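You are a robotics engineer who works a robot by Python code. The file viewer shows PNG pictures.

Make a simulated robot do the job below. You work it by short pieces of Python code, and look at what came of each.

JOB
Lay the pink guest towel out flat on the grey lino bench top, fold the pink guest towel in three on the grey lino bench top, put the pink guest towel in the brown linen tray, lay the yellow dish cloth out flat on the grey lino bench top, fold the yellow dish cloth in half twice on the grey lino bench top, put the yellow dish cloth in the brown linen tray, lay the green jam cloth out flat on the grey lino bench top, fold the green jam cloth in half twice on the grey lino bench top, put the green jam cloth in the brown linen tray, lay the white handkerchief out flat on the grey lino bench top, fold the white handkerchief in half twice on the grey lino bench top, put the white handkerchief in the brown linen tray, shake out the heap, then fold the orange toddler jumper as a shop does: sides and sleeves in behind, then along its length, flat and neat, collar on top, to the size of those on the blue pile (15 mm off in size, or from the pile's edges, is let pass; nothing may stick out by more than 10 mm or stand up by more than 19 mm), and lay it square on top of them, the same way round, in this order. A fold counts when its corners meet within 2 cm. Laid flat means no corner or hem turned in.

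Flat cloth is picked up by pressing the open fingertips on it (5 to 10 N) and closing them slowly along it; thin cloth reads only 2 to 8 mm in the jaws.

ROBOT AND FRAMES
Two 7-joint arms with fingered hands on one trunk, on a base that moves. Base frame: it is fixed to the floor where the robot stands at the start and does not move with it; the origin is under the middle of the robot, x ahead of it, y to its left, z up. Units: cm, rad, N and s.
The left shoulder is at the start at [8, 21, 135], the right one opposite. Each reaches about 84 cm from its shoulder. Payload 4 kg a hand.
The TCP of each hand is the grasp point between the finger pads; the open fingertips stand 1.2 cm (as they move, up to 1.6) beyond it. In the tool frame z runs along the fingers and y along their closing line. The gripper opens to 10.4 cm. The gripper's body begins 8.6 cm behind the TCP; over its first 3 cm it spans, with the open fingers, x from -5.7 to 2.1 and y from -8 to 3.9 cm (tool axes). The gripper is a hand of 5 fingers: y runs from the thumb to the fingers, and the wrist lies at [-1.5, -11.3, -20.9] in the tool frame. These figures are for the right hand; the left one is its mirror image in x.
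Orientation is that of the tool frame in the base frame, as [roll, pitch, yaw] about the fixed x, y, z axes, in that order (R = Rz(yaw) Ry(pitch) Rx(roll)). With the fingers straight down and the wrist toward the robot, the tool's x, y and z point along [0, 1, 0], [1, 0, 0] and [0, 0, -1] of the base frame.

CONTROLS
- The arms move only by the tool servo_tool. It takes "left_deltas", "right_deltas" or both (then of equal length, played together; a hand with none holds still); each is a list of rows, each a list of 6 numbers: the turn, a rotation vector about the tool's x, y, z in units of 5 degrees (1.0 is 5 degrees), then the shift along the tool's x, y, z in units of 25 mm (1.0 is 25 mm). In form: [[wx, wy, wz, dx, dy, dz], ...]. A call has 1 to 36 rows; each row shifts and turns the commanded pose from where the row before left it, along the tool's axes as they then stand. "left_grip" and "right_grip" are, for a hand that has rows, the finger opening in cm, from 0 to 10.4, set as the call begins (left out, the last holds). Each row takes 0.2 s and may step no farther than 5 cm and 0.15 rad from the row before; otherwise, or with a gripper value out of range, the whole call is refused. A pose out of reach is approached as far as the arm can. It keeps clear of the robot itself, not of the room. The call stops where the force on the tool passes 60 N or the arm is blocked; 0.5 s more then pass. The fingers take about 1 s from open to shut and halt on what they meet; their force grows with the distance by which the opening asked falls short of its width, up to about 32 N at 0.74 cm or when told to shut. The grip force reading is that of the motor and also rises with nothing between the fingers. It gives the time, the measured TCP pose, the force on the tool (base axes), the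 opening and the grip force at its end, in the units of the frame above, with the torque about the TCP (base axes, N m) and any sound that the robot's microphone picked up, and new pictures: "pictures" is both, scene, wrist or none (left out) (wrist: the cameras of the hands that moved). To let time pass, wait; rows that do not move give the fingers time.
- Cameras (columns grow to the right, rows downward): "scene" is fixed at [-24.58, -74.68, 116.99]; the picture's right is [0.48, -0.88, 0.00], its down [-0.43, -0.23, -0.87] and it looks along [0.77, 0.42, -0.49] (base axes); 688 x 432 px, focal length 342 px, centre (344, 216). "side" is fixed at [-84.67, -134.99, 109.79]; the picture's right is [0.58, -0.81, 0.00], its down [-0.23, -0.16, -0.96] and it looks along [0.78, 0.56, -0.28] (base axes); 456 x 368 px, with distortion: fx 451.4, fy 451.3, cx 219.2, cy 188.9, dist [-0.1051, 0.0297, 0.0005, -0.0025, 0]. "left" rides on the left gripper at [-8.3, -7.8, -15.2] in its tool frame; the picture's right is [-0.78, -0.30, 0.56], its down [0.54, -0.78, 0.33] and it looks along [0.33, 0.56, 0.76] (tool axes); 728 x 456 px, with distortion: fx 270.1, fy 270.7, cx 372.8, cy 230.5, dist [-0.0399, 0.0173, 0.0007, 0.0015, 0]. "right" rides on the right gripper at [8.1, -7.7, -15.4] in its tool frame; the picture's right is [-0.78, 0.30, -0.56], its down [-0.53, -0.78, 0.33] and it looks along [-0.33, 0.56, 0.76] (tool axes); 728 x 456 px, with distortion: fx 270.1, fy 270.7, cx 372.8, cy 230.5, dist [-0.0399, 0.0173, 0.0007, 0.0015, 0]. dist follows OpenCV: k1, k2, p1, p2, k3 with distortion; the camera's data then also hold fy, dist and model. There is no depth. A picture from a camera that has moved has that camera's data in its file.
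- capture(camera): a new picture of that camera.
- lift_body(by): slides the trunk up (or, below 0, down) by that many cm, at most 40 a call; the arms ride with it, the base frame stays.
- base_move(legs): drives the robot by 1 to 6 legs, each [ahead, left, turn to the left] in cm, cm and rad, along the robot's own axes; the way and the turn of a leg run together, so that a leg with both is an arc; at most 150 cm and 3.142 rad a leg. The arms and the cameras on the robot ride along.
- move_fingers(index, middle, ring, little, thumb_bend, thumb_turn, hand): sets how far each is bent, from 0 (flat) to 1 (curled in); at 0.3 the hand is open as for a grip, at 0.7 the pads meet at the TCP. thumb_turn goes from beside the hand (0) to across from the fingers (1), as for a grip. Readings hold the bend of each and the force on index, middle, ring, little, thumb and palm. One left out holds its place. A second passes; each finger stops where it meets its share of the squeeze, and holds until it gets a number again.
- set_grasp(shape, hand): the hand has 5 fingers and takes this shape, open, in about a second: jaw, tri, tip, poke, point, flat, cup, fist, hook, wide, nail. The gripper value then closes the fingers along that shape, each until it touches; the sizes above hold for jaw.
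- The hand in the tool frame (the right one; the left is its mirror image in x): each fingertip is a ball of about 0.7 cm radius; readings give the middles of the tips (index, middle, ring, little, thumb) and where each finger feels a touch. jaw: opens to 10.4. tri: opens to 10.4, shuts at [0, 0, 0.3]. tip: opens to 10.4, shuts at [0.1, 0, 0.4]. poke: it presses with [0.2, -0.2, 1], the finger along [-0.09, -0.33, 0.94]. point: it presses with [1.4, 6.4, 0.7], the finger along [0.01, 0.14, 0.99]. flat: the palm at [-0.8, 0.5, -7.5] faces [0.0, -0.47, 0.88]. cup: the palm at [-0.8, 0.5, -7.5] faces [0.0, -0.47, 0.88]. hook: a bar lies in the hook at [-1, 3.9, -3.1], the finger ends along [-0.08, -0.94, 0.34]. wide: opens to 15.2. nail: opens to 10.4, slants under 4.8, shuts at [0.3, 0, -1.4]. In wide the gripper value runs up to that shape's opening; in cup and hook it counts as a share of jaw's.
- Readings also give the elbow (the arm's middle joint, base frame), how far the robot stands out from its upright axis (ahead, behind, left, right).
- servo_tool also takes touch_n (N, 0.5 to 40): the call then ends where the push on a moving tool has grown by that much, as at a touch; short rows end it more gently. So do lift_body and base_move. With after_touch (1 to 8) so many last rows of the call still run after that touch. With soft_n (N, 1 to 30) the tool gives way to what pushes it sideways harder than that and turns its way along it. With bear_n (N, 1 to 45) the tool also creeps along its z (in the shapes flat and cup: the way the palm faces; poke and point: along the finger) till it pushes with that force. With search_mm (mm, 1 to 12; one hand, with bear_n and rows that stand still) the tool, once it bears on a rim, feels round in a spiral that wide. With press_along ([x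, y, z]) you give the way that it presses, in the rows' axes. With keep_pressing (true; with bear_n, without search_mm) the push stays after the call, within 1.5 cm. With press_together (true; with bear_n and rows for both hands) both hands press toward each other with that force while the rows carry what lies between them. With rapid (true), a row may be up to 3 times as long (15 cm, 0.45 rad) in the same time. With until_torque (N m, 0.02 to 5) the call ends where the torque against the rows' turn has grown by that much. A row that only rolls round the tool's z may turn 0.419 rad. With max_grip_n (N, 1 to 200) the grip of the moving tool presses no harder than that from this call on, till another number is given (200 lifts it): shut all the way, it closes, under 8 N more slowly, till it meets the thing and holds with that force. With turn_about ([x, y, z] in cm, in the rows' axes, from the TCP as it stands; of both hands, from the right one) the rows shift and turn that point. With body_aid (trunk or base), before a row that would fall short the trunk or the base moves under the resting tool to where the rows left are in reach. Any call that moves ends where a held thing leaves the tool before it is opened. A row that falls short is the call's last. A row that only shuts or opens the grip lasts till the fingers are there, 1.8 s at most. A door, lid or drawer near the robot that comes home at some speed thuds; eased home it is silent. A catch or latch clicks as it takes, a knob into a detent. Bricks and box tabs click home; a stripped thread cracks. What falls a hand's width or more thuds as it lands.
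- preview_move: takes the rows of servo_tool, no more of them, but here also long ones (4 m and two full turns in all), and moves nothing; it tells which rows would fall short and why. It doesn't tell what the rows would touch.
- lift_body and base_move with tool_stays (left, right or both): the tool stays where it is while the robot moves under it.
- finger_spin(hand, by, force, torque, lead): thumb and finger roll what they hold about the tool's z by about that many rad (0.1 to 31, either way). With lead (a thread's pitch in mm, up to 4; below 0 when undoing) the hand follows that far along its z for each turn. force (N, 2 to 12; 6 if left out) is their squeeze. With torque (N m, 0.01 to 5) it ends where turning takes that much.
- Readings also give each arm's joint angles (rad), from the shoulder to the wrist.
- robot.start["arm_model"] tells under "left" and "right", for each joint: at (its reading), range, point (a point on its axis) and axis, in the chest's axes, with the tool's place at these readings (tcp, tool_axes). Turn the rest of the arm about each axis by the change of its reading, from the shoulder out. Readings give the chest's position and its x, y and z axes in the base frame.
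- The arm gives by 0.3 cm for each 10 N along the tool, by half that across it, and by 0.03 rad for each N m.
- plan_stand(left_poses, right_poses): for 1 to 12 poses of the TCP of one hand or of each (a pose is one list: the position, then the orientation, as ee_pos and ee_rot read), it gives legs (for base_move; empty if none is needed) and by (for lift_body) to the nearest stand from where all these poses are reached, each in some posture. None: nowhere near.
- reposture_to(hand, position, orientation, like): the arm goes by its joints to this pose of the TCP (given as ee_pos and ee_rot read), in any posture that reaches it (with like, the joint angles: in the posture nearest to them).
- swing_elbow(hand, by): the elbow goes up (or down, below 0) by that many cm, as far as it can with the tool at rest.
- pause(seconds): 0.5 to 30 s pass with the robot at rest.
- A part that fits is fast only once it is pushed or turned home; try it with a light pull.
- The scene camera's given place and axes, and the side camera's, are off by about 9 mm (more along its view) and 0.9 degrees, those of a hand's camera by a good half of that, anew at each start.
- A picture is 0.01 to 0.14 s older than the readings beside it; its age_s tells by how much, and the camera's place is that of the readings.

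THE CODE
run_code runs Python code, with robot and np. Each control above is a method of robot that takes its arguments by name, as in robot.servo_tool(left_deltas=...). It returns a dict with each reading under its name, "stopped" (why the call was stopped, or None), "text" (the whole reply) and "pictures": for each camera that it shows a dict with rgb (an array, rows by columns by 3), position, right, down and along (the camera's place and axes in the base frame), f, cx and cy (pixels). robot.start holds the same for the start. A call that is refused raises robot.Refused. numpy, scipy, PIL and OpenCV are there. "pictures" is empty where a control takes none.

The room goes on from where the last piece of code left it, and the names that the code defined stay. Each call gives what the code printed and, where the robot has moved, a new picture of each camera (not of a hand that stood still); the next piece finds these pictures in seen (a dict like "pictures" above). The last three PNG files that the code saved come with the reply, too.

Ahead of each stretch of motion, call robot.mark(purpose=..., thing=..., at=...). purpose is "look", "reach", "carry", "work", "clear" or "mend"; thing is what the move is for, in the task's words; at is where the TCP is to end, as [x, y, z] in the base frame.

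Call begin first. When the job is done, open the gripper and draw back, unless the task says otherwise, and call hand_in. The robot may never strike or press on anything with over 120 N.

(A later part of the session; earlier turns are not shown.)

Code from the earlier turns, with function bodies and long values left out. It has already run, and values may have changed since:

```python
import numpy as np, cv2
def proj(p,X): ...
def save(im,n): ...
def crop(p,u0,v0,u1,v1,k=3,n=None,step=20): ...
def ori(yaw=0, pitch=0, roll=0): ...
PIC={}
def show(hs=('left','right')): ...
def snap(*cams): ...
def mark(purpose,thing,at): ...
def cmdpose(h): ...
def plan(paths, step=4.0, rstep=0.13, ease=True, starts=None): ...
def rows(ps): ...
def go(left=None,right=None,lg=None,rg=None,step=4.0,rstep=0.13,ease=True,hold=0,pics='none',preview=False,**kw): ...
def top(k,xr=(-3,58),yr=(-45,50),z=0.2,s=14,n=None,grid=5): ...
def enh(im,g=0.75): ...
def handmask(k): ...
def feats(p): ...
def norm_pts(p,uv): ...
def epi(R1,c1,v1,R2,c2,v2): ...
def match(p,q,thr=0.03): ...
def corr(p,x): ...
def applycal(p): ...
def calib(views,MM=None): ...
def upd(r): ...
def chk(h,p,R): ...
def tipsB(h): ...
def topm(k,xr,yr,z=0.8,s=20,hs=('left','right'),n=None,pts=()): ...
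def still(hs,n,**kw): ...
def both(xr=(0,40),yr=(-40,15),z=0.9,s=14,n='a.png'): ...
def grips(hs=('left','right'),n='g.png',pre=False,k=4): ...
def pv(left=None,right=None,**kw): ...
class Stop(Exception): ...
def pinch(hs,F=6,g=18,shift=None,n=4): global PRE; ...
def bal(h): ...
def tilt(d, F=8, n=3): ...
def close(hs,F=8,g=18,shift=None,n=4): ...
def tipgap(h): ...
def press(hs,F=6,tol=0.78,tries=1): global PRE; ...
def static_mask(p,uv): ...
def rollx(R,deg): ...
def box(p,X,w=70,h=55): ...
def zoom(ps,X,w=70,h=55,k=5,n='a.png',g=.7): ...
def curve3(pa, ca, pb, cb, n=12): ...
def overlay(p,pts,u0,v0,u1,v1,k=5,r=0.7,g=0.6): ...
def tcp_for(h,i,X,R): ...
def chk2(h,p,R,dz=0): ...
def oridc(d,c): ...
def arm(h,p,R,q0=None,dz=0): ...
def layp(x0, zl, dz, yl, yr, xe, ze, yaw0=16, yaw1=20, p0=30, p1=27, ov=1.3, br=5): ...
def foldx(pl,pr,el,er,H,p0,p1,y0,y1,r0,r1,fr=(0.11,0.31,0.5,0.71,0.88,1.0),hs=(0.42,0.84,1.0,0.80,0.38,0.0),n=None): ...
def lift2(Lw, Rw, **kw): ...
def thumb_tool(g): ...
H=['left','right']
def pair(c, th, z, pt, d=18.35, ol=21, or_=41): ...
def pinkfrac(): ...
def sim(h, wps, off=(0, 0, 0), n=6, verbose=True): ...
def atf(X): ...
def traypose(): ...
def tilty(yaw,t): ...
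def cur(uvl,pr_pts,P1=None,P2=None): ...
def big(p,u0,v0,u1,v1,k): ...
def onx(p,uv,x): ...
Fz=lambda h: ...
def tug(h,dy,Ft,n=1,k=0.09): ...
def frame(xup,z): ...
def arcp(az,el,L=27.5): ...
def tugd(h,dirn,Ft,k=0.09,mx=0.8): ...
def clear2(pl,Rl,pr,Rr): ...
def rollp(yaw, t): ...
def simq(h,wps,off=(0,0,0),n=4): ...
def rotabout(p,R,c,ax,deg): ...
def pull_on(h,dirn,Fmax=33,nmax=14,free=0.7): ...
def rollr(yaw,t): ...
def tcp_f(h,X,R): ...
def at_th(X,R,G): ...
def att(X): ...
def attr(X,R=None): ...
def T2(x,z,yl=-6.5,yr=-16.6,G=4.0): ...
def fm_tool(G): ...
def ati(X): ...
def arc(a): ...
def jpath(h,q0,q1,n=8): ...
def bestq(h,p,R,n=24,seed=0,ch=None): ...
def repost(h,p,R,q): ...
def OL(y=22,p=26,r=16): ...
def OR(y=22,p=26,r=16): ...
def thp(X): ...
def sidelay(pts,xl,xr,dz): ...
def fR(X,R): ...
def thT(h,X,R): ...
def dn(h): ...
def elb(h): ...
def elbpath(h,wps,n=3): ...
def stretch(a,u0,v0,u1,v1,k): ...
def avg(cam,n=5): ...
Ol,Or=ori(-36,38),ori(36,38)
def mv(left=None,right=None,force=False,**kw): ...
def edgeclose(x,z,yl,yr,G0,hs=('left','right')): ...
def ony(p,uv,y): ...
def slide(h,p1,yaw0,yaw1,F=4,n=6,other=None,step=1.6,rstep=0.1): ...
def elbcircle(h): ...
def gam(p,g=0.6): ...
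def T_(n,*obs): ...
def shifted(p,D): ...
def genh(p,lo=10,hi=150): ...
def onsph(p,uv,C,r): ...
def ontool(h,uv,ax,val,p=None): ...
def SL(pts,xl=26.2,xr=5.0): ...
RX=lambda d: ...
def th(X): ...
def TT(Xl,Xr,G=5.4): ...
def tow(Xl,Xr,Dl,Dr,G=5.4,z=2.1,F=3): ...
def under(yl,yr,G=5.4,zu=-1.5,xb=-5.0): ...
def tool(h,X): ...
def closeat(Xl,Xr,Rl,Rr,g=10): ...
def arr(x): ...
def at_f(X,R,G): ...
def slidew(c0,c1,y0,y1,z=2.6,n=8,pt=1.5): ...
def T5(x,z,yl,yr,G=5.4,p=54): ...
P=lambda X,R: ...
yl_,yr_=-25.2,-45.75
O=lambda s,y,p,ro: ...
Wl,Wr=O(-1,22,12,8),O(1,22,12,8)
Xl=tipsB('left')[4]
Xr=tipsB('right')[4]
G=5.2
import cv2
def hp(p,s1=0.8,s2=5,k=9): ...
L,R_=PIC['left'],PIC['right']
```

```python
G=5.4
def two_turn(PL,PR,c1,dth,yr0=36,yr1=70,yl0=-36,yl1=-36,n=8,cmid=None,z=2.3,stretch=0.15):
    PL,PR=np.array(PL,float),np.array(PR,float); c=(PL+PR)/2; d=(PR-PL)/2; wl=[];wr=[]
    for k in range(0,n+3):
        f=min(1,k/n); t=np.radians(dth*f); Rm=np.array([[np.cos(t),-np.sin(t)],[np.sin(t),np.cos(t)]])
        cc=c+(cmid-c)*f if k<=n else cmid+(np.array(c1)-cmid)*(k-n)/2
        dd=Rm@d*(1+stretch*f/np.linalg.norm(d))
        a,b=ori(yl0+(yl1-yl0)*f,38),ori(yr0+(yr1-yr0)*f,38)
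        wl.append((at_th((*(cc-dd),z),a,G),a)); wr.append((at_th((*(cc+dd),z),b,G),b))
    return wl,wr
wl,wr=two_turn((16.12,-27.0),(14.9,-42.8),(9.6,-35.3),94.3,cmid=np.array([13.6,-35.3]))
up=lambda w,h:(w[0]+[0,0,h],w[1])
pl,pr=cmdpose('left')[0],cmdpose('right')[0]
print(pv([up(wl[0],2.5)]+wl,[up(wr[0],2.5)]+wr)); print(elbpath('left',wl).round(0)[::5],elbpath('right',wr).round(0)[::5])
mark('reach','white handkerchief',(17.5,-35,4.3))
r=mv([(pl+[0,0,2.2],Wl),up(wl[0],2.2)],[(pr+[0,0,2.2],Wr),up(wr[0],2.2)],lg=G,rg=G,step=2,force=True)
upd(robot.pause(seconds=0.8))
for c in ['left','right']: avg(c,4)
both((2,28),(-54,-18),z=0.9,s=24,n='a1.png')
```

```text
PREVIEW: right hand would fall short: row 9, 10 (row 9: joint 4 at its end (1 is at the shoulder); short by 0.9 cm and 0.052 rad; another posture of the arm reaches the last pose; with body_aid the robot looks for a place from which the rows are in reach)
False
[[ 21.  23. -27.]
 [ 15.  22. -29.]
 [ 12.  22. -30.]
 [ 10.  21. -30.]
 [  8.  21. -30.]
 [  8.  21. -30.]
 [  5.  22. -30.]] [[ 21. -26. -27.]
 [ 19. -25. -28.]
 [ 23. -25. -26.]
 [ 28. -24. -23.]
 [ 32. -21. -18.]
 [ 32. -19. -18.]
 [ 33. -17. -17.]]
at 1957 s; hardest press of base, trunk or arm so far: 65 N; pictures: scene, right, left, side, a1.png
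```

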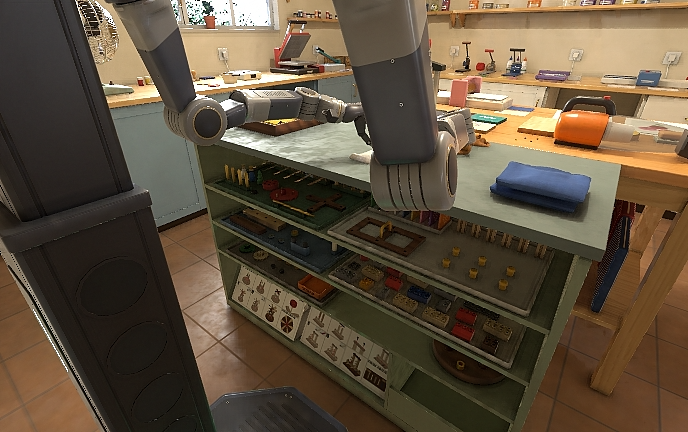

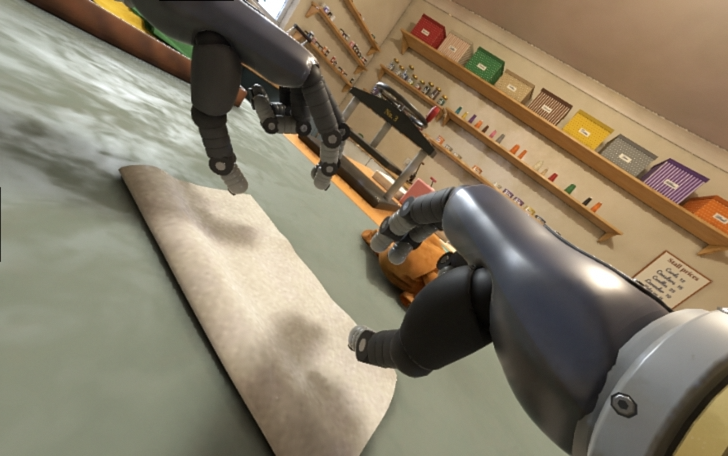

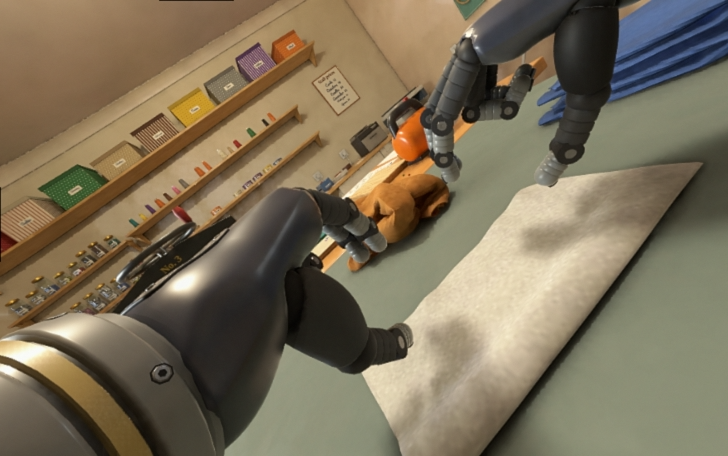

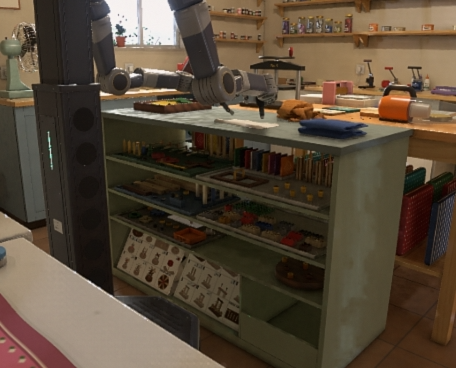

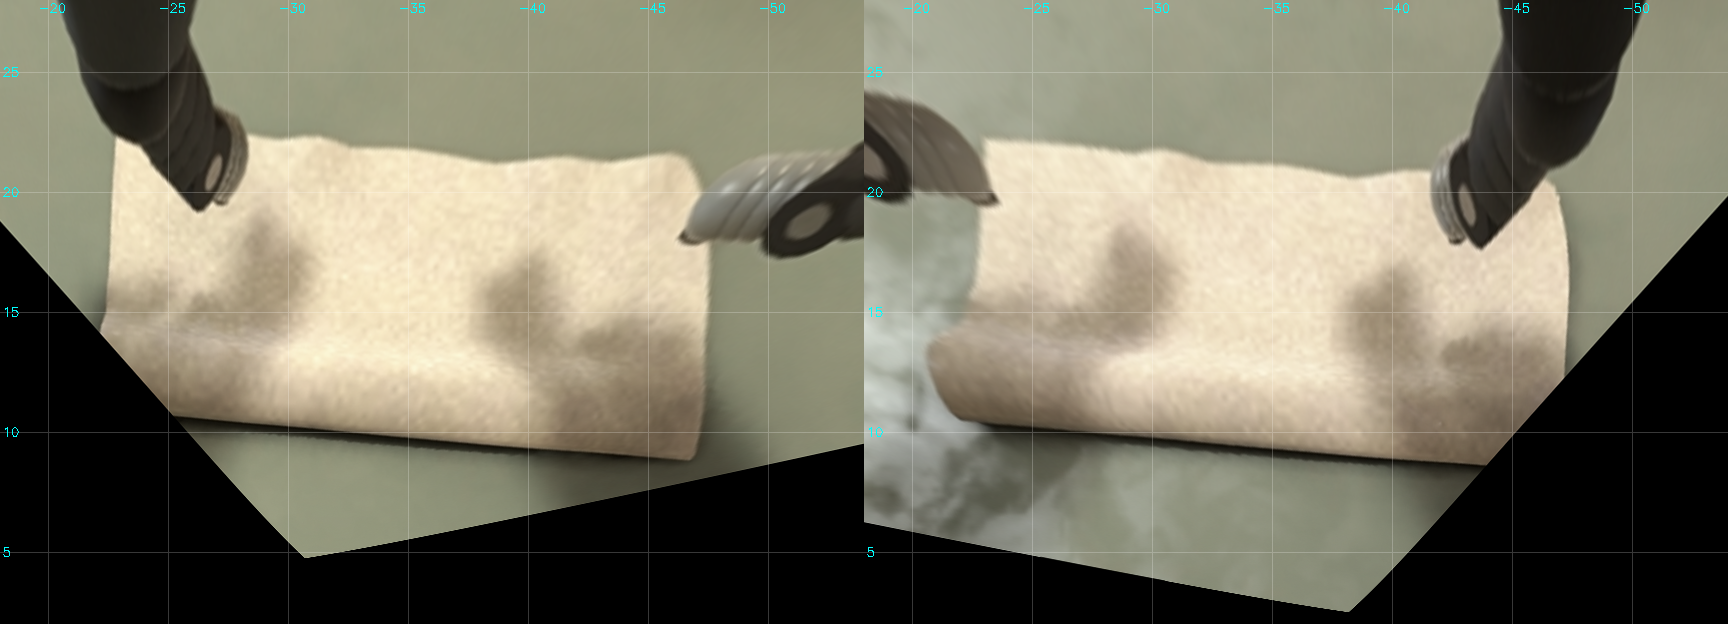

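```python
r=upd(robot.base_move(legs=[[4,0,0]],tool_stays='both'))
wl,wr=two_turn((16.12,-27.0),(14.9,-42.8),(9.6,-35.3),94.3,yr1=68,yl1=-28,cmid=np.array([13.0,-35.3]))
print(pv(wl,wr))
r=mv(wl[:1],wr[:1],step=1.5,force=True)
still(H,3,bear_n=3,press_along=dn('left'))
dl=cmdpose('left')[0]-wl[0][0]; dr=cmdpose('right')[0]-wr[0][0]; print(dl,dr)
mark('work','white handkerchief',(11,-35.3,4.3))
r=mv([(w[0]+[0,0,dl[2]],w[1]) for w in wl[1:]],[(w[0]+[0,0,dr[2]],w[1]) for w in wr[1:]],step=1.4,rstep=0.1,bear_n=3,press_along=dn('left'),force=True)
show(H)
for c in ['left','right']: avg(c,2)
both((-6,28),(-50,-20),z=0.9,s=24,n='a1.png')
```

```text
True
[-0.07003788  0.02353391 -0.28983585] [-0.12216124 -0.1420779  -0.35983585]
left p [  3.92 -36.57   4.33] ypr [-28.2  38.3  -0.1] F [1.9 0.1 2.5] gap 5.46 gf 0.1 ff [0.1, 0.1, 0.1, 0.0, 0.1, 0.1] elb [-43. -14.  18.]
right p [ 18.68 -32.95   4.33] ypr [68.1 37.9 -0.3] F [-0.3 -0.3  1.5] gap 5.39 gf 0.1 ff [0.0, 0.0, 0.1, 0.0, 0.0, 0.1] elb [-17. -60.  22.]
at 1964 s; hardest press of base, trunk or arm so far: 65 N; pictures: scene, right, left, side, a1.png
```

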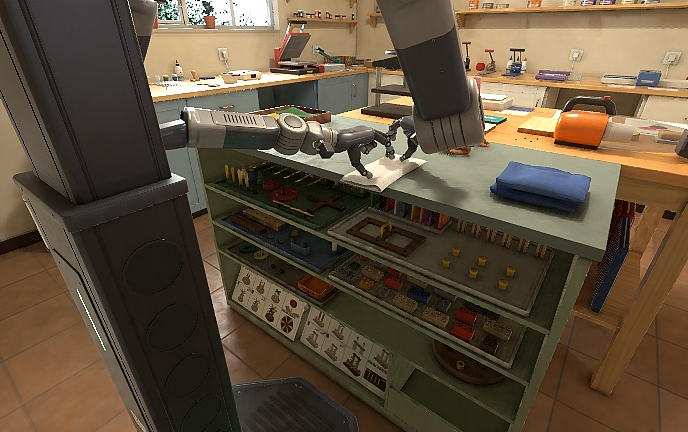

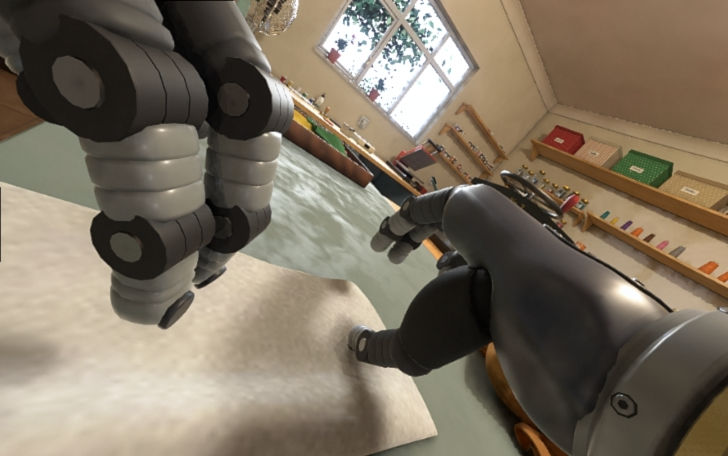

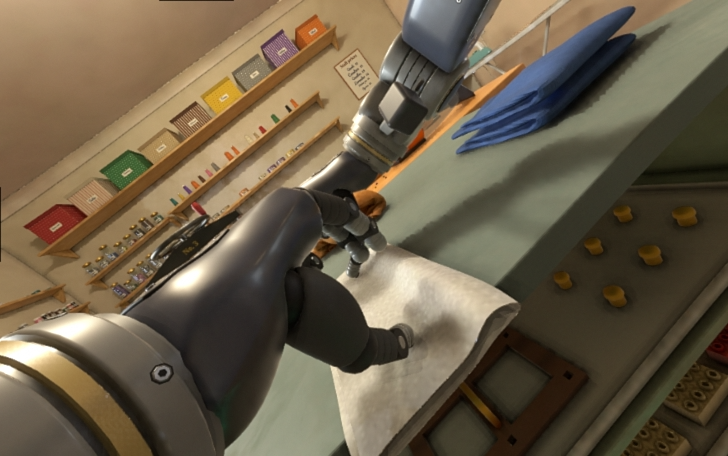

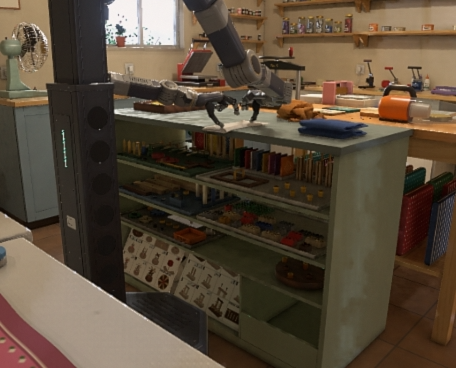

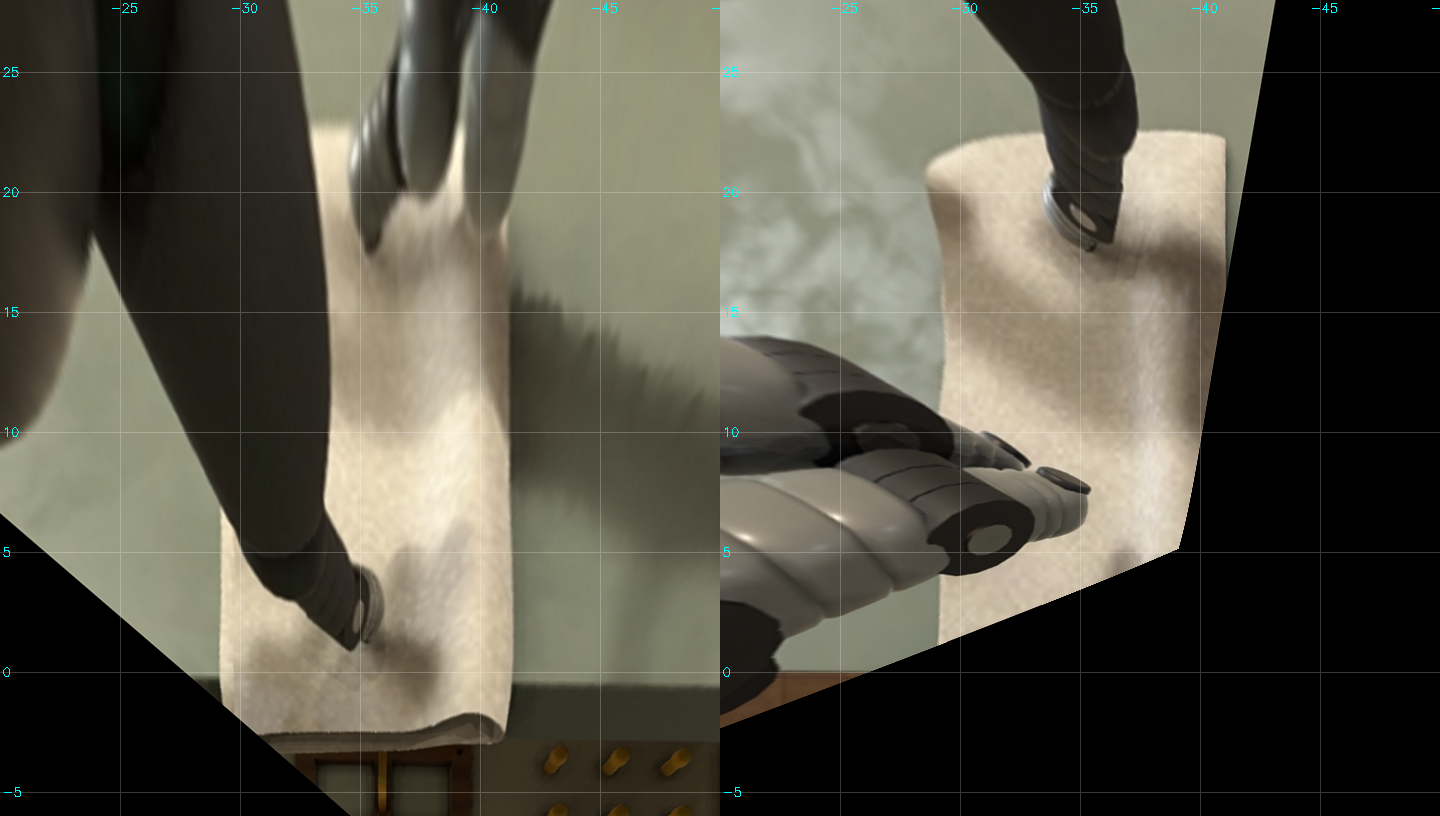

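```python
for (y,p,ro) in ((22,12,22),(22,12,25),(36,53,0),(29,38,6),(27,26,8)):
    print((y,p,ro),(ori(-y,p,-ro)@np.array([-8.3,-7.8,-15.2])).round(1))
mark('reach','white handkerchief',(-3.5,-35.2,1))
yl,yr=-30.55,-39.9; G=6.0
pl,Rl_=cmdpose('left'); pr,Rr_=cmdpose('right')
a,b=T5(5.0,4.6,yl,yr,G,40)
r=mv(left=[(pl+[0,0,2.2],Rl_),(pl+[0.5,4.5,2.6],Ol),a],right=[(pr+[0,0,2.4],Rr_),((14,-38,7.2),ori(52,38)),b],lg=G,rg=G,step=2.4,force=True)
r=upd(robot.base_move(legs=[[-9.3,0.5,0]]))
S=[T5(-5.8,1.0,yl,yr,G,49),T5(-5.2,-2.2,yl,yr,G,53)]
r=mv(left=[s[0] for s in S],right=[s[1] for s in S],step=1.8,force=True)
show(H)
for c in ['left','right']: avg(c,2)
L,R_=PIC['left'],PIC['right']
save(np.hstack([arr(crop(gam(L,0.9),330,160,550,380,4)),arr(crop(gam(R_,0.9),210,160,430,380,4))]),'a1.png')
```

```text
(22, 12, 22) [-11.1   2.3  15.2]
(22, 12, 25) [-10.8   3.2  15.3]
(36, 53, 0) [-18.5   3.2   2.9]
(29, 38, 6) [-17.2   1.9   7.8]
(27, 26, 8) [-15.3   1.   11.1]
left p [ -3.72 -31.51   0.9 ] ypr [-35.7  52.7  -0.3] F [-0.7 -0.1  1.1] gap 6.02 gf 0.0 ff [0.0, 0.0, 0.0, 0.1, 0.0, 0.1] elb [-49. -14.  17.]
right p [ -3.47 -38.95   0.81] ypr [35.8 53.1  0.2] F [-1.2  1.2 -1.1] gap 5.97 gf 0.0 ff [0.0, 0.0, 0.0, 0.0, 0.0, 0.1] elb [-49. -54.  17.]
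at 1970 s; hardest press of base, trunk or arm so far: 65 N; pictures: scene, right, left, side, a1.png
```

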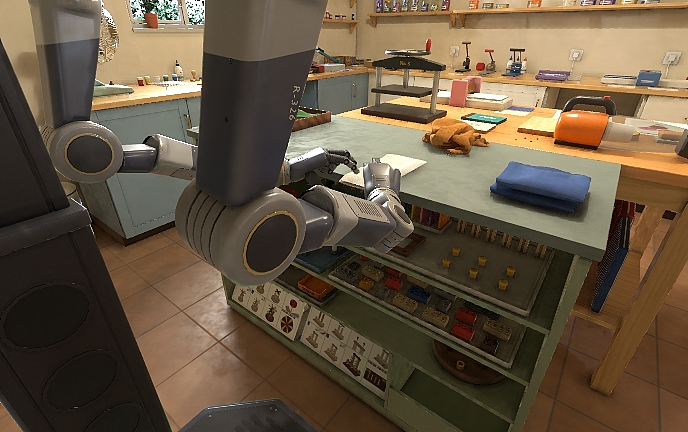

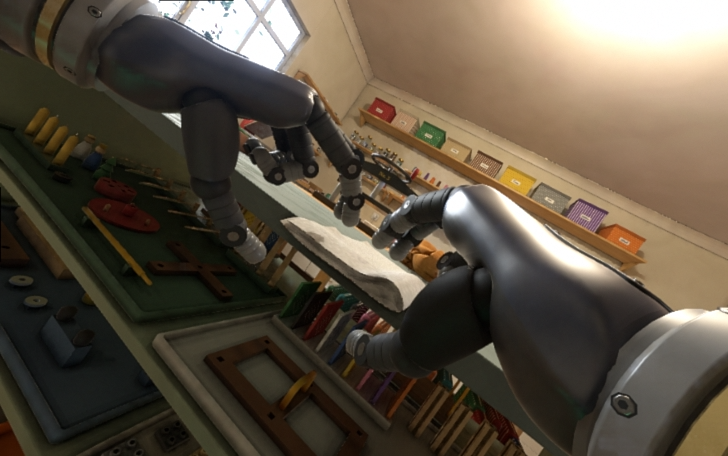

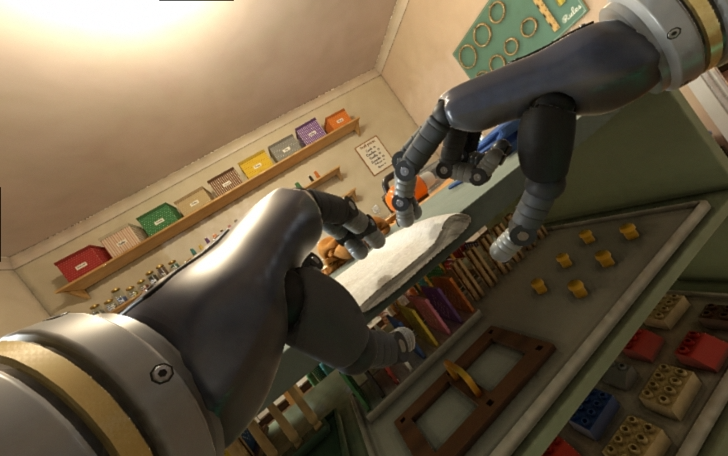

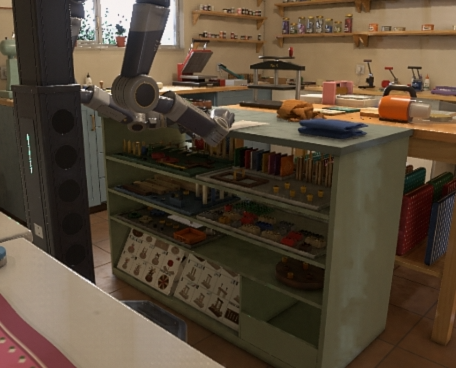

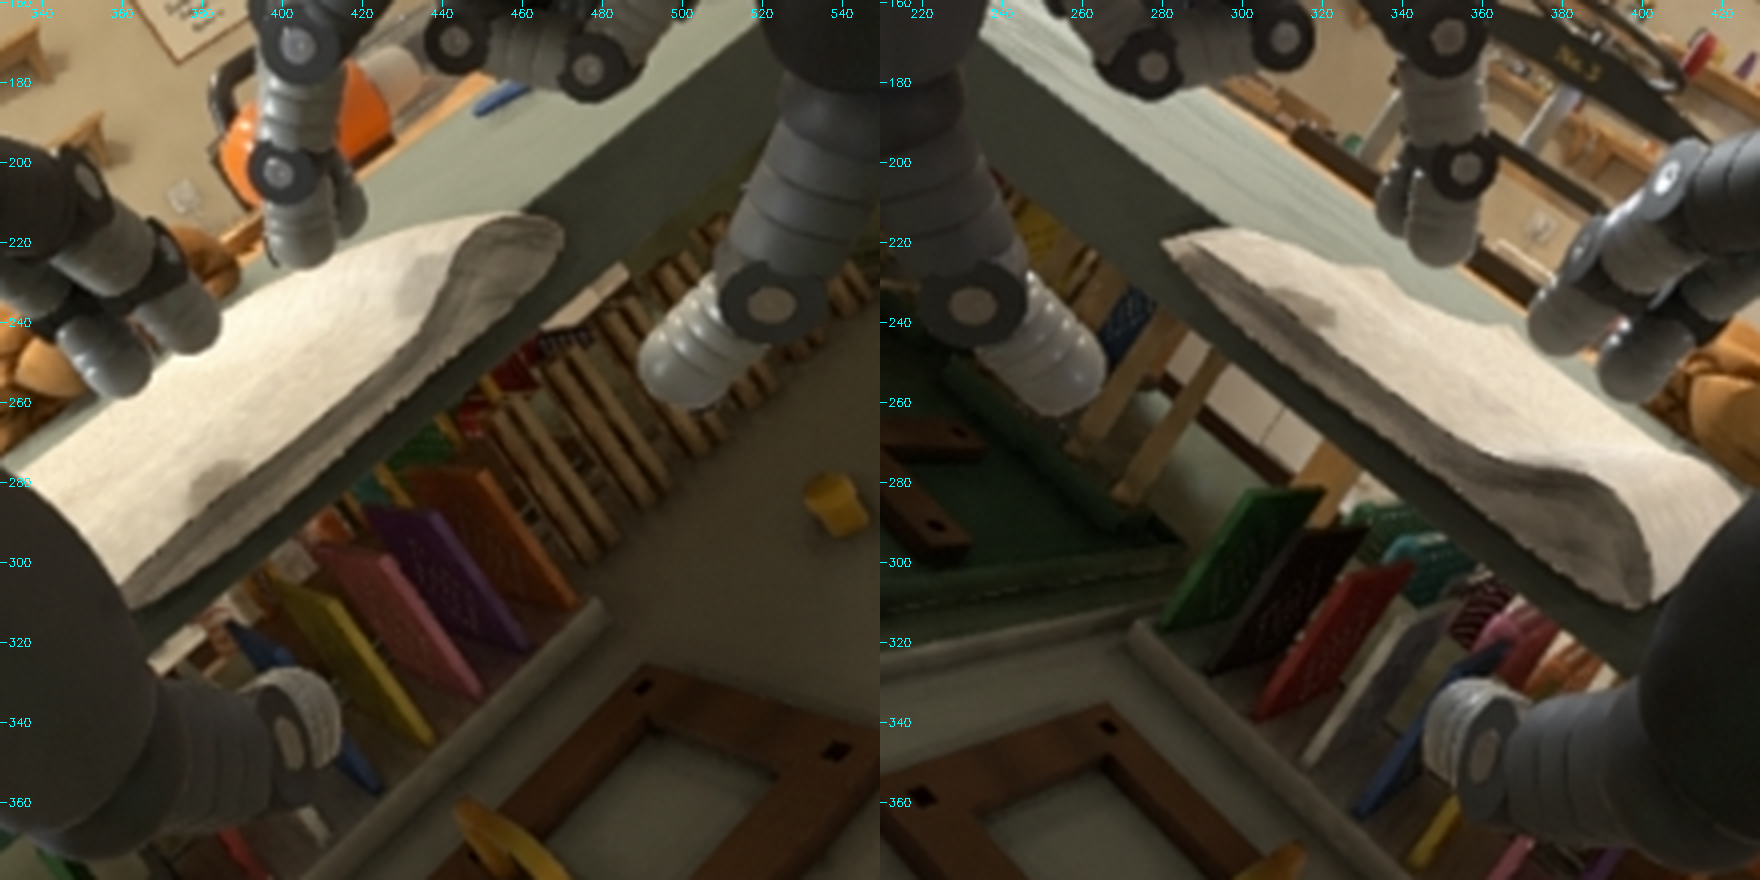

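```python
yl,yr=-30.65,-39.75
S=[T5(-3.5,-2.5,yl,yr,G,53),T5(-1.2,-2.5,yl,yr,G,53),T5(-1.2,-1.0,yl,yr,G,53),T5(-1.2,0.3,yl,yr,G,53)]
r=mv(left=[s[0] for s in S],right=[s[1] for s in S],step=0.9,force=True)
show(H); print(tipsB('left')[4].round(1),tipsB('right')[4].round(1))
for c in ['left','right']: avg(c,2)
L,R_=PIC['left'],PIC['right']
save(np.hstack([arr(crop(gam(L,0.9),330,160,550,380,4)),arr(crop(gam(R_,0.9),210,160,430,380,4))]),'a1.png')
```

```text
left p [  0.58 -31.97   3.39] ypr [-36.   53.1   0. ] F [-0.5 -0.8 -0.3] gap 6.01 gf 0.0 ff [0.0, 0.1, 0.0, 0.1, 0.3, 0.0] elb [-46. -14.  16.]
right p [  0.43 -38.51   3.63] ypr [35.6 52.9  0.3] F [-0.1  0.3 -0.4] gap 5.97 gf 0.1 ff [0.1, 0.0, 0.0, 0.0, 0.0, 0.0] elb [-46. -56.  16.]
[ -1.1 -30.8   0.2] [ -1.2 -39.7   0.4]
at 1972 s; hardest press of base, trunk or arm so far: 65 N; pictures: scene, right, left, side, a1.png
```

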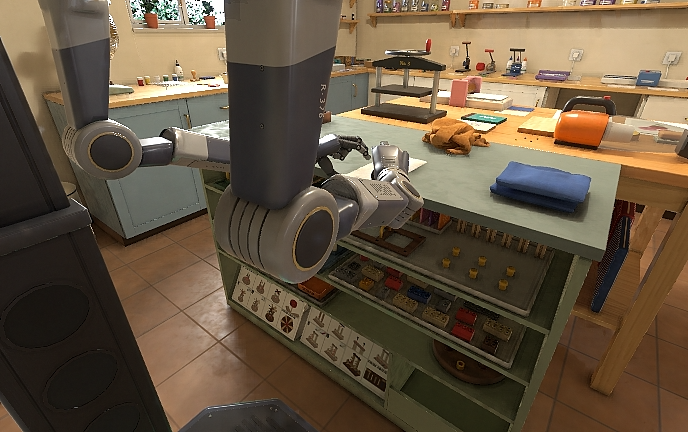

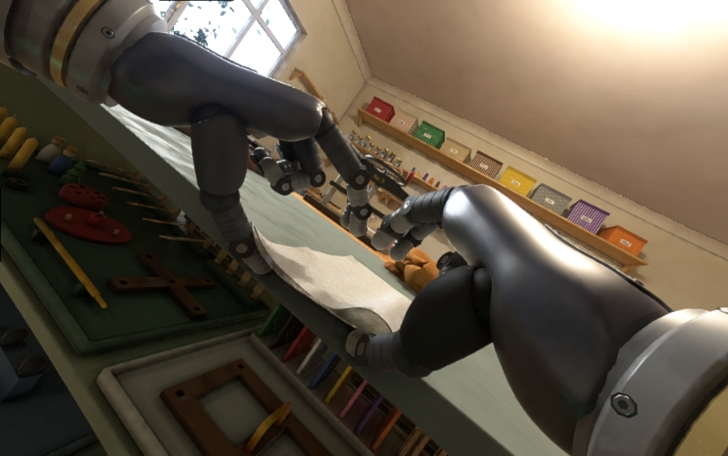

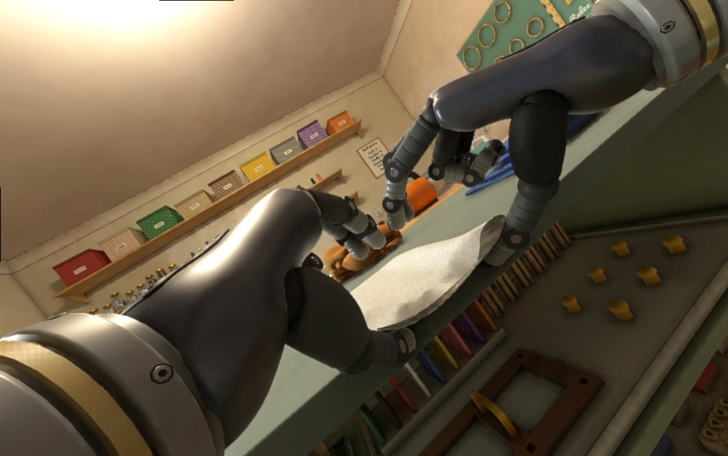

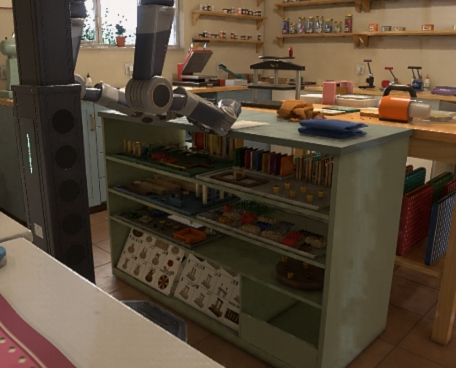

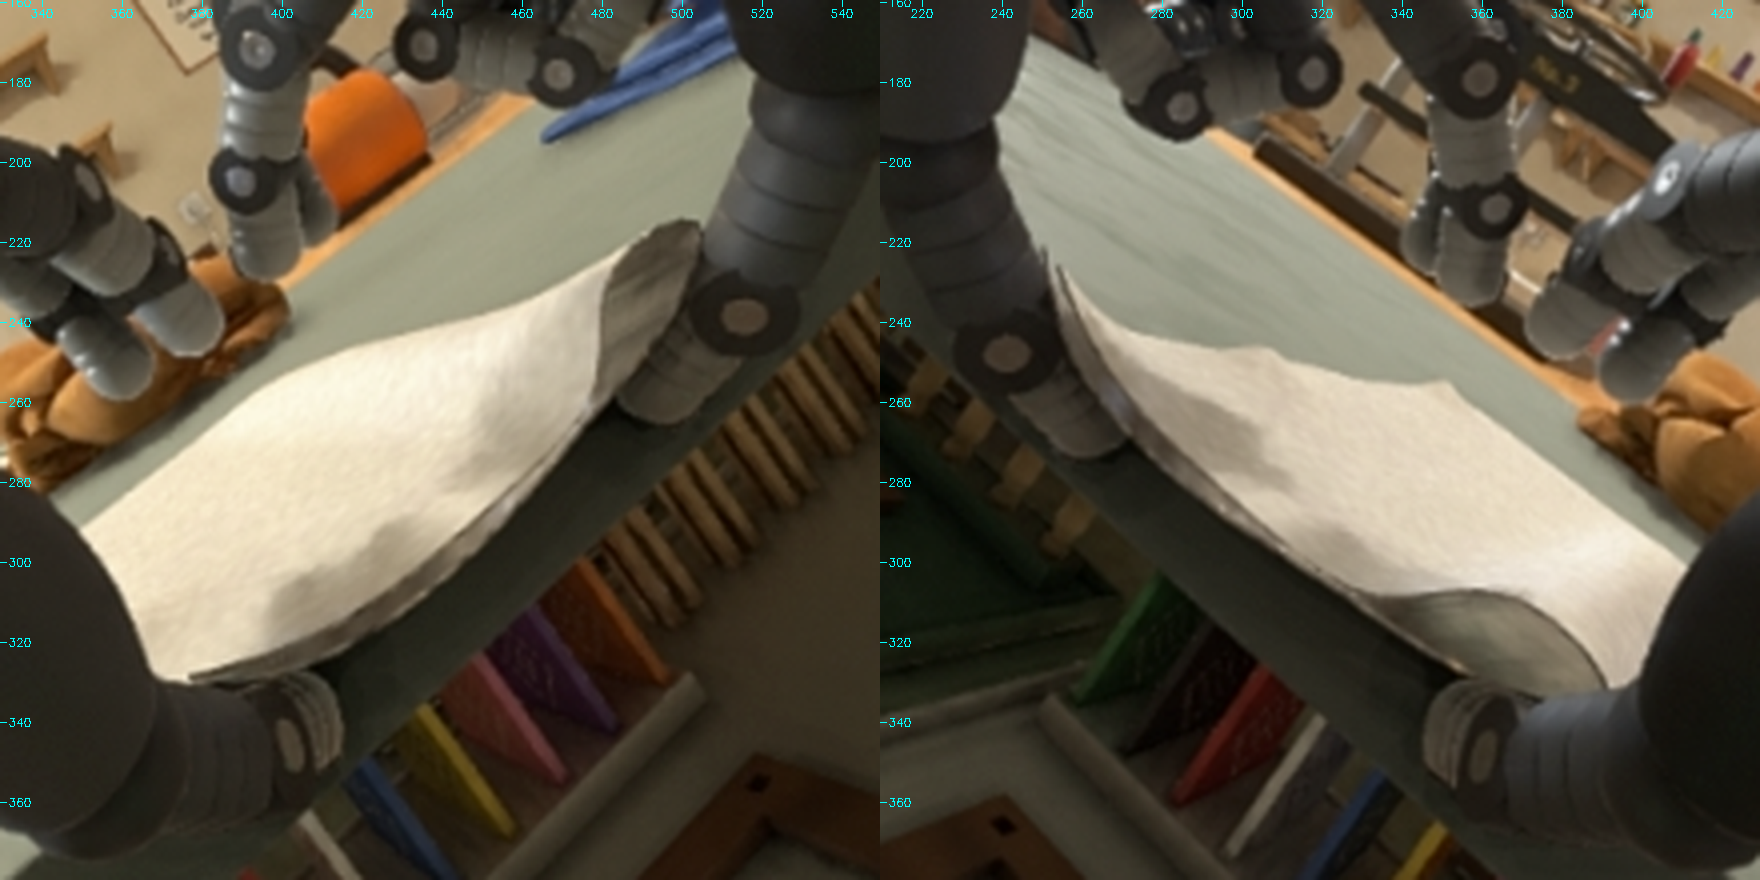

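```python
a,b=ori(-36,53),ori(36,53)
r=closeat((-1.3,-30.7,1.4),(-1.3,-39.75,1.4),a,b,g=10)
r=still(H,2)
show(H); print(tipgap('left'),tipgap('right'))
assert min(tipgap('left'))>0.85 and min(tipgap('right'))>0.85
mark('work','white handkerchief',(18.5,-35.2,3.8))
pl,pr=cmdpose('left')[0],cmdpose('right')[0]
yl_,yr_=pl[1]-0.05,pr[1]+0.05
r=mv(left=[((1.1,yl_,5.0),O(-1,34,46,4)),((4.8,yl_,8.2),O(-1,30,36,12))],right=[((1.1,yr_,5.0),O(1,34,46,4)),((4.8,yr_,8.2),O(1,30,36,12))],step=2.0,force=True)
r=upd(robot.base_move(legs=[[5.5,0,0]]))
Wl,Wr=O(-1,22,12,23),O(1,22,12,23)
r=mv(left=[((13.2,yl_,7.9),O(-1,25,20,21)),((15.6,yl_,6.6),Wl)],right=[((13.2,yr_,7.9),O(1,25,20,21)),((15.6,yr_,6.6),Wr)],step=1.8,force=True)
show(H); print(tipgap('left'),tipgap('right'))
for c in ['left','right']: avg(c,2)
both((2,28),(-49,-21),z=0.9,s=26,n='a1.png')
```

```text
left p [ -1.24 -30.8    2.27] ypr [-36.   53.2  -0. ] F [-0.3 -0.8  0.8] gap 0.0 gf 10.6 ff [0.0, 0.1, 0.0, 0.1, 0.0, 0.1] elb [-47. -15.  16.]
right p [ -1.3  -39.63   2.14] ypr [36.8 53.  -0.5] F [0.2 0.3 1.4] gap 0.0 gf 9.8 ff [0.1, 0.0, 0.1, 0.1, 0.1, 0.0] elb [-47. -55.  17.]
[1.33, 1.55] [1.41, 1.41]
left p [ 15.69 -30.81   6.53] ypr [-21.9  12.  -23.3] F [ 0.3 -0.6  0.8] gap 0.0 gf 9.9 ff [0.0, 0.0, 0.1, 0.0, 0.1, 0.1] elb [-25. -13.  19.]
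right p [ 15.62 -39.44   6.65] ypr [22.  11.7 23.3] F [-0.2 -0.  -0.3] gap 0.0 gf 4.6 ff [0.1, 0.0, 0.1, 0.0, 0.1, 0.1] elb [-24. -62.  21.]
[1.33, 1.55] [1.17, 1.37]
at 1981 s; hardest press of base, trunk or arm so far: 65 N; pictures: scene, right, left, side, a1.png
```

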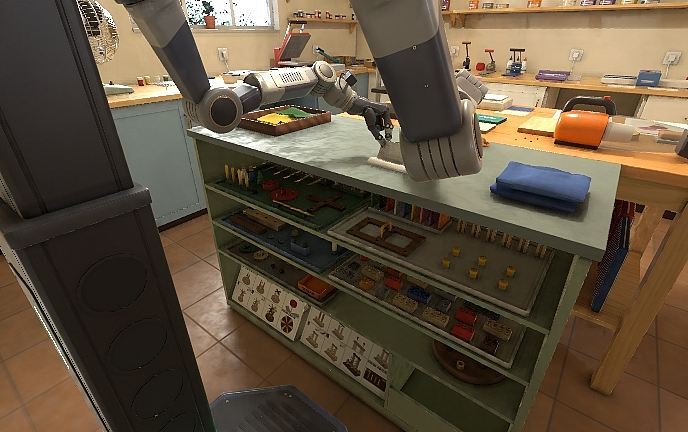

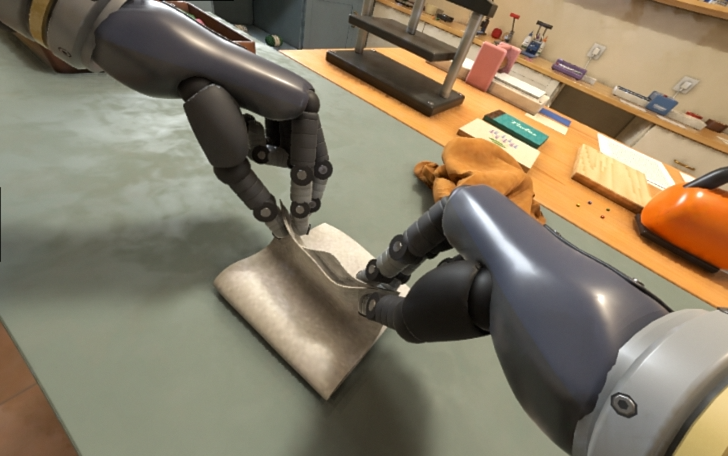

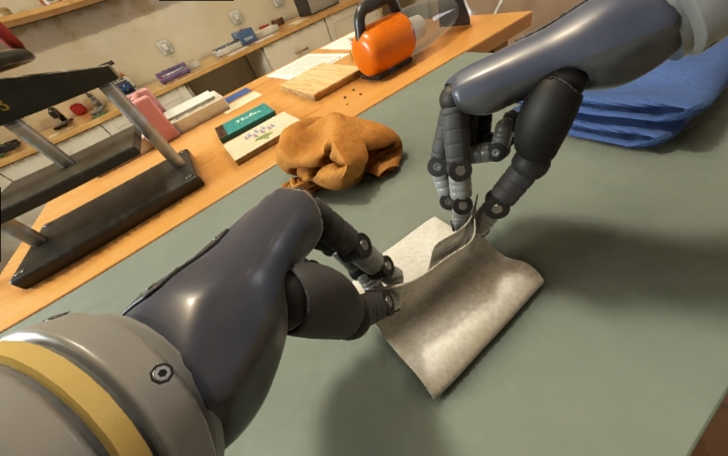

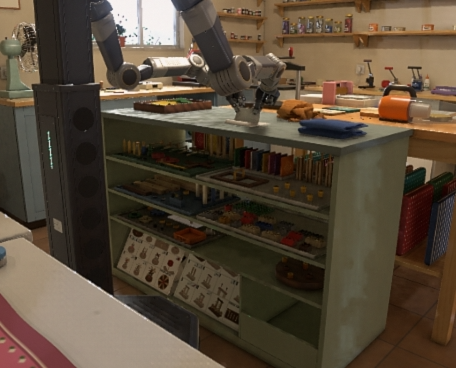

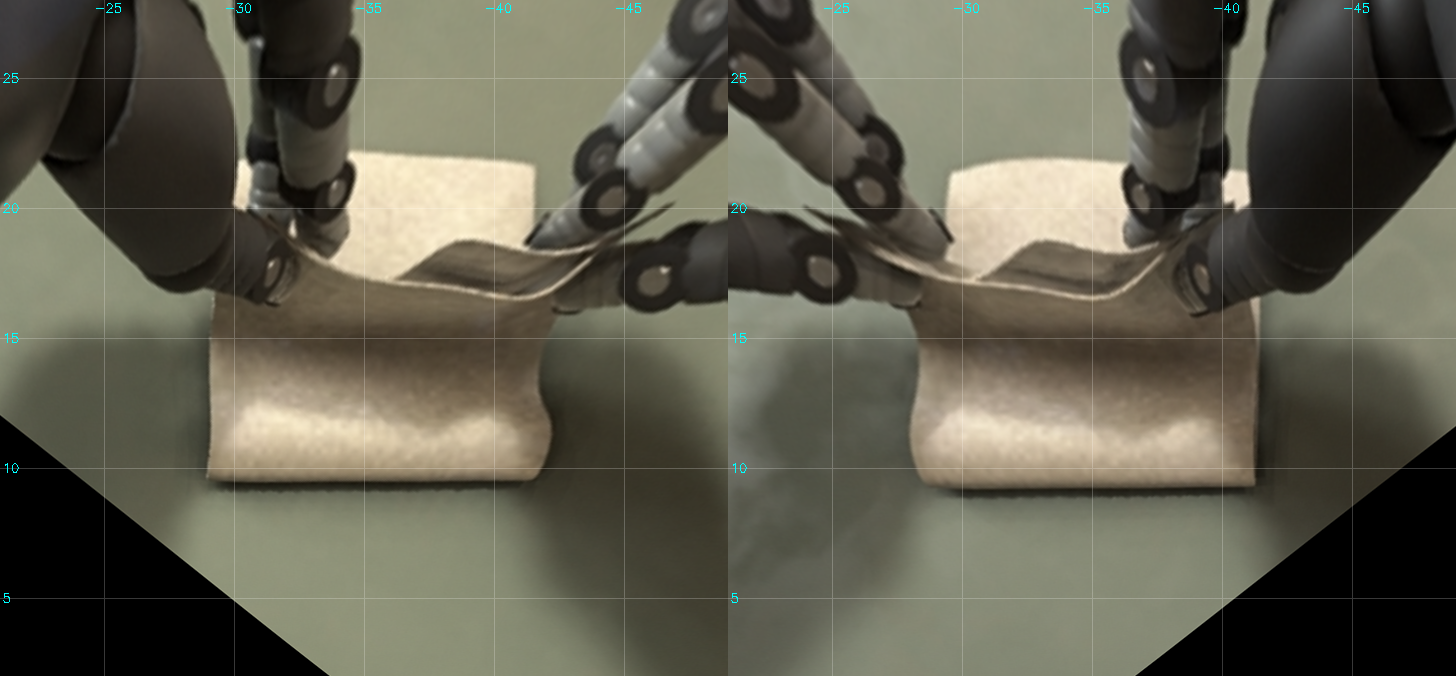

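```python
r=mv([((17.1,yl_,5.2),Wl),((17.9,yl_,3.85),Wl)],[((17.1,yr_,5.2),Wr),((17.9,yr_,3.85),Wr)],step=1.0,force=True)
Xl=tipsB('left')[4]; Xr=tipsB('right')[4]; print(Xl,Xr)
G=4.2
mark('clear','white handkerchief',(20,-35,5))
r=lift2([(at_th(Xl,Wl,G),Wl)],[(at_th(Xr,Wr,G),Wr)],lg=G,rg=G,step=0.7,ease=False,hold=1,force=True)
for c in ['left','right']: avg(c,4)
both((4,28),(-49,-21),z=1.2,s=26,n='a1.png')
```

```text
[ 16.87684431 -30.61155144   3.36225268] [ 17.02022427 -39.98342401   3.28754425]
at 1984 s; hardest press of base, trunk or arm so far: 65 N; pictures: scene, right, left, side, a1.png
```

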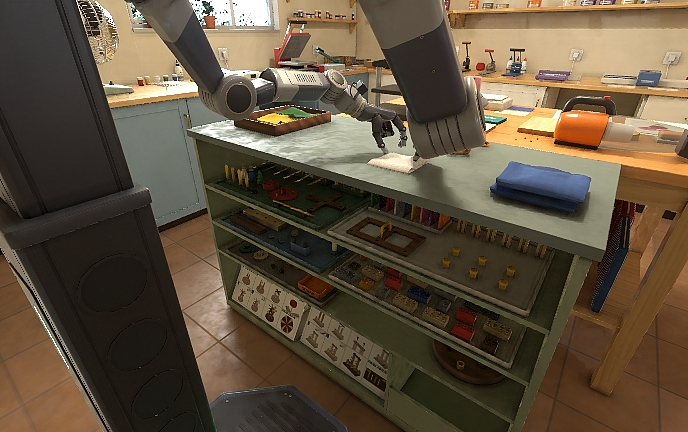

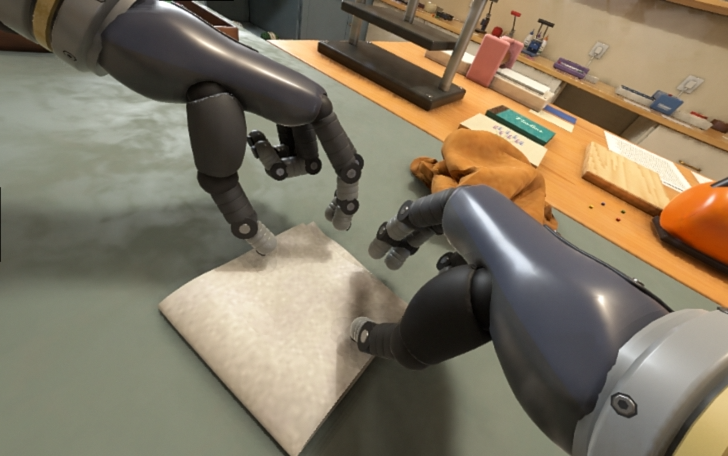

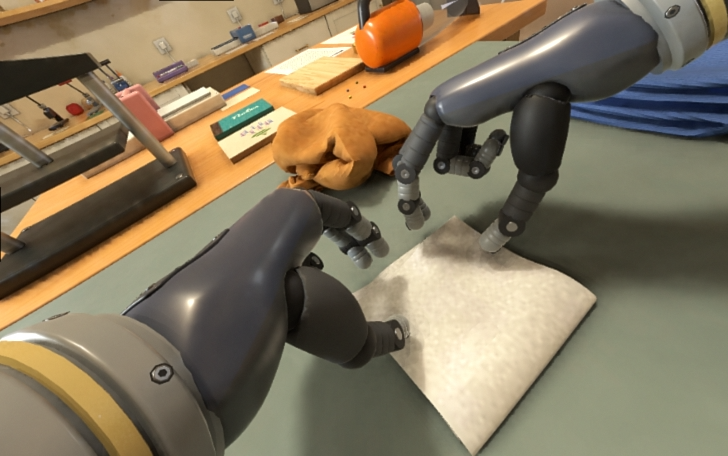

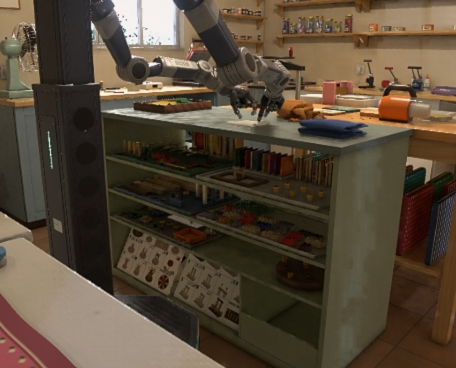

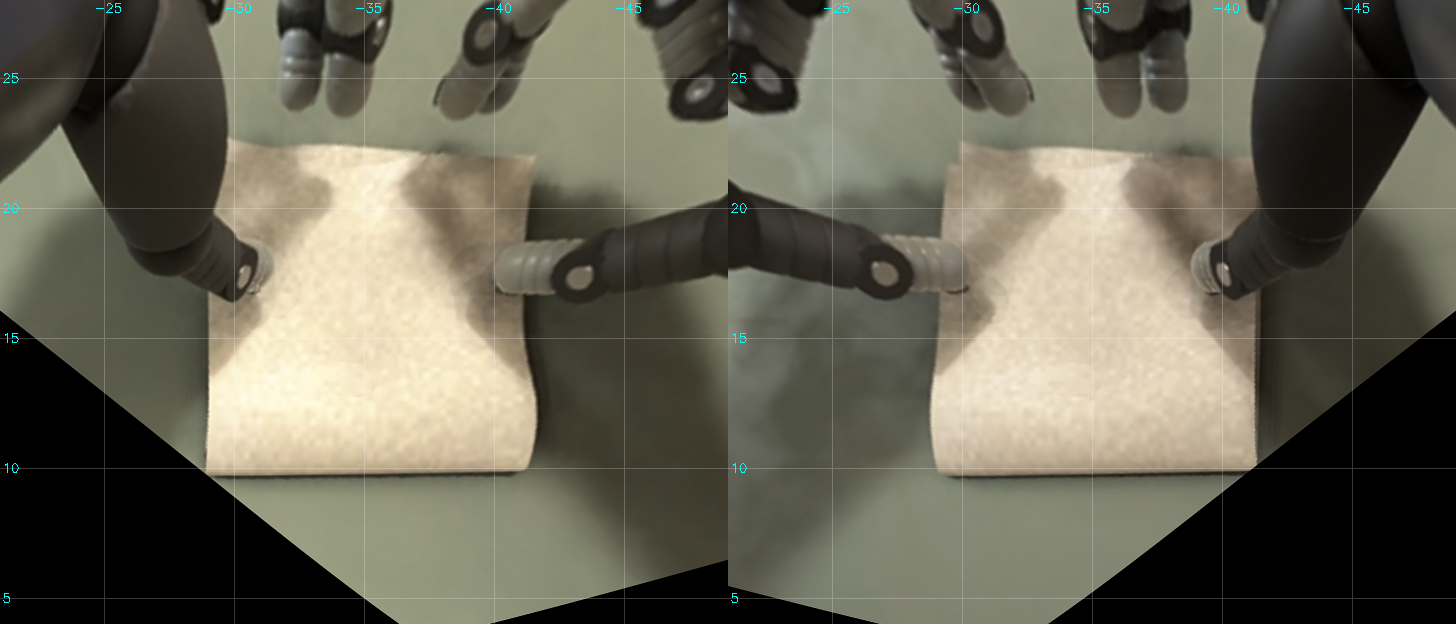

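```python
mark('clear','white handkerchief',(15,-35,10))
pl,pr=cmdpose('left')[0],cmdpose('right')[0]
r=mv([(pl+[0,0.5,3],Wl),((14,-21,11),ori(-42,22,-6))],[(pr+[0,-0.3,3],Wr),((16.6,-39,9.5),ori(16,6,8))],rg=5.0,lg=6,step=2.5,force=True)
upd(robot.pause(seconds=1.2))
for c in ['left','right']: avg(c,6)
L,R_=PIC['left'],PIC['right']
both((4,28),(-49,-21),z=1.2,s=26,n='a1.png')
u=proj(L,np.array([21.8,-29.6,1.2])); v=proj(R_,np.array([21.8,-29.6,1.2])); print(u,v)
u2=proj(L,np.array([21.8,-41.3,1.2])); 
cr=lambda p,u:arr(crop(p,int(u[0])-25,int(u[1])-25,int(u[0])+25,int(u[1])+25,12))
save(np.hstack([cr(L,u),cr(R_,v),cr(L,u2)]),'b1.png')
```

```text
[418.43751488 254.15091902] [295.69896369 216.6492114 ]
at 1987 s; hardest press of base, trunk or arm so far: 65 N; pictures: scene, right, left, side, a1.png, b1.png
```

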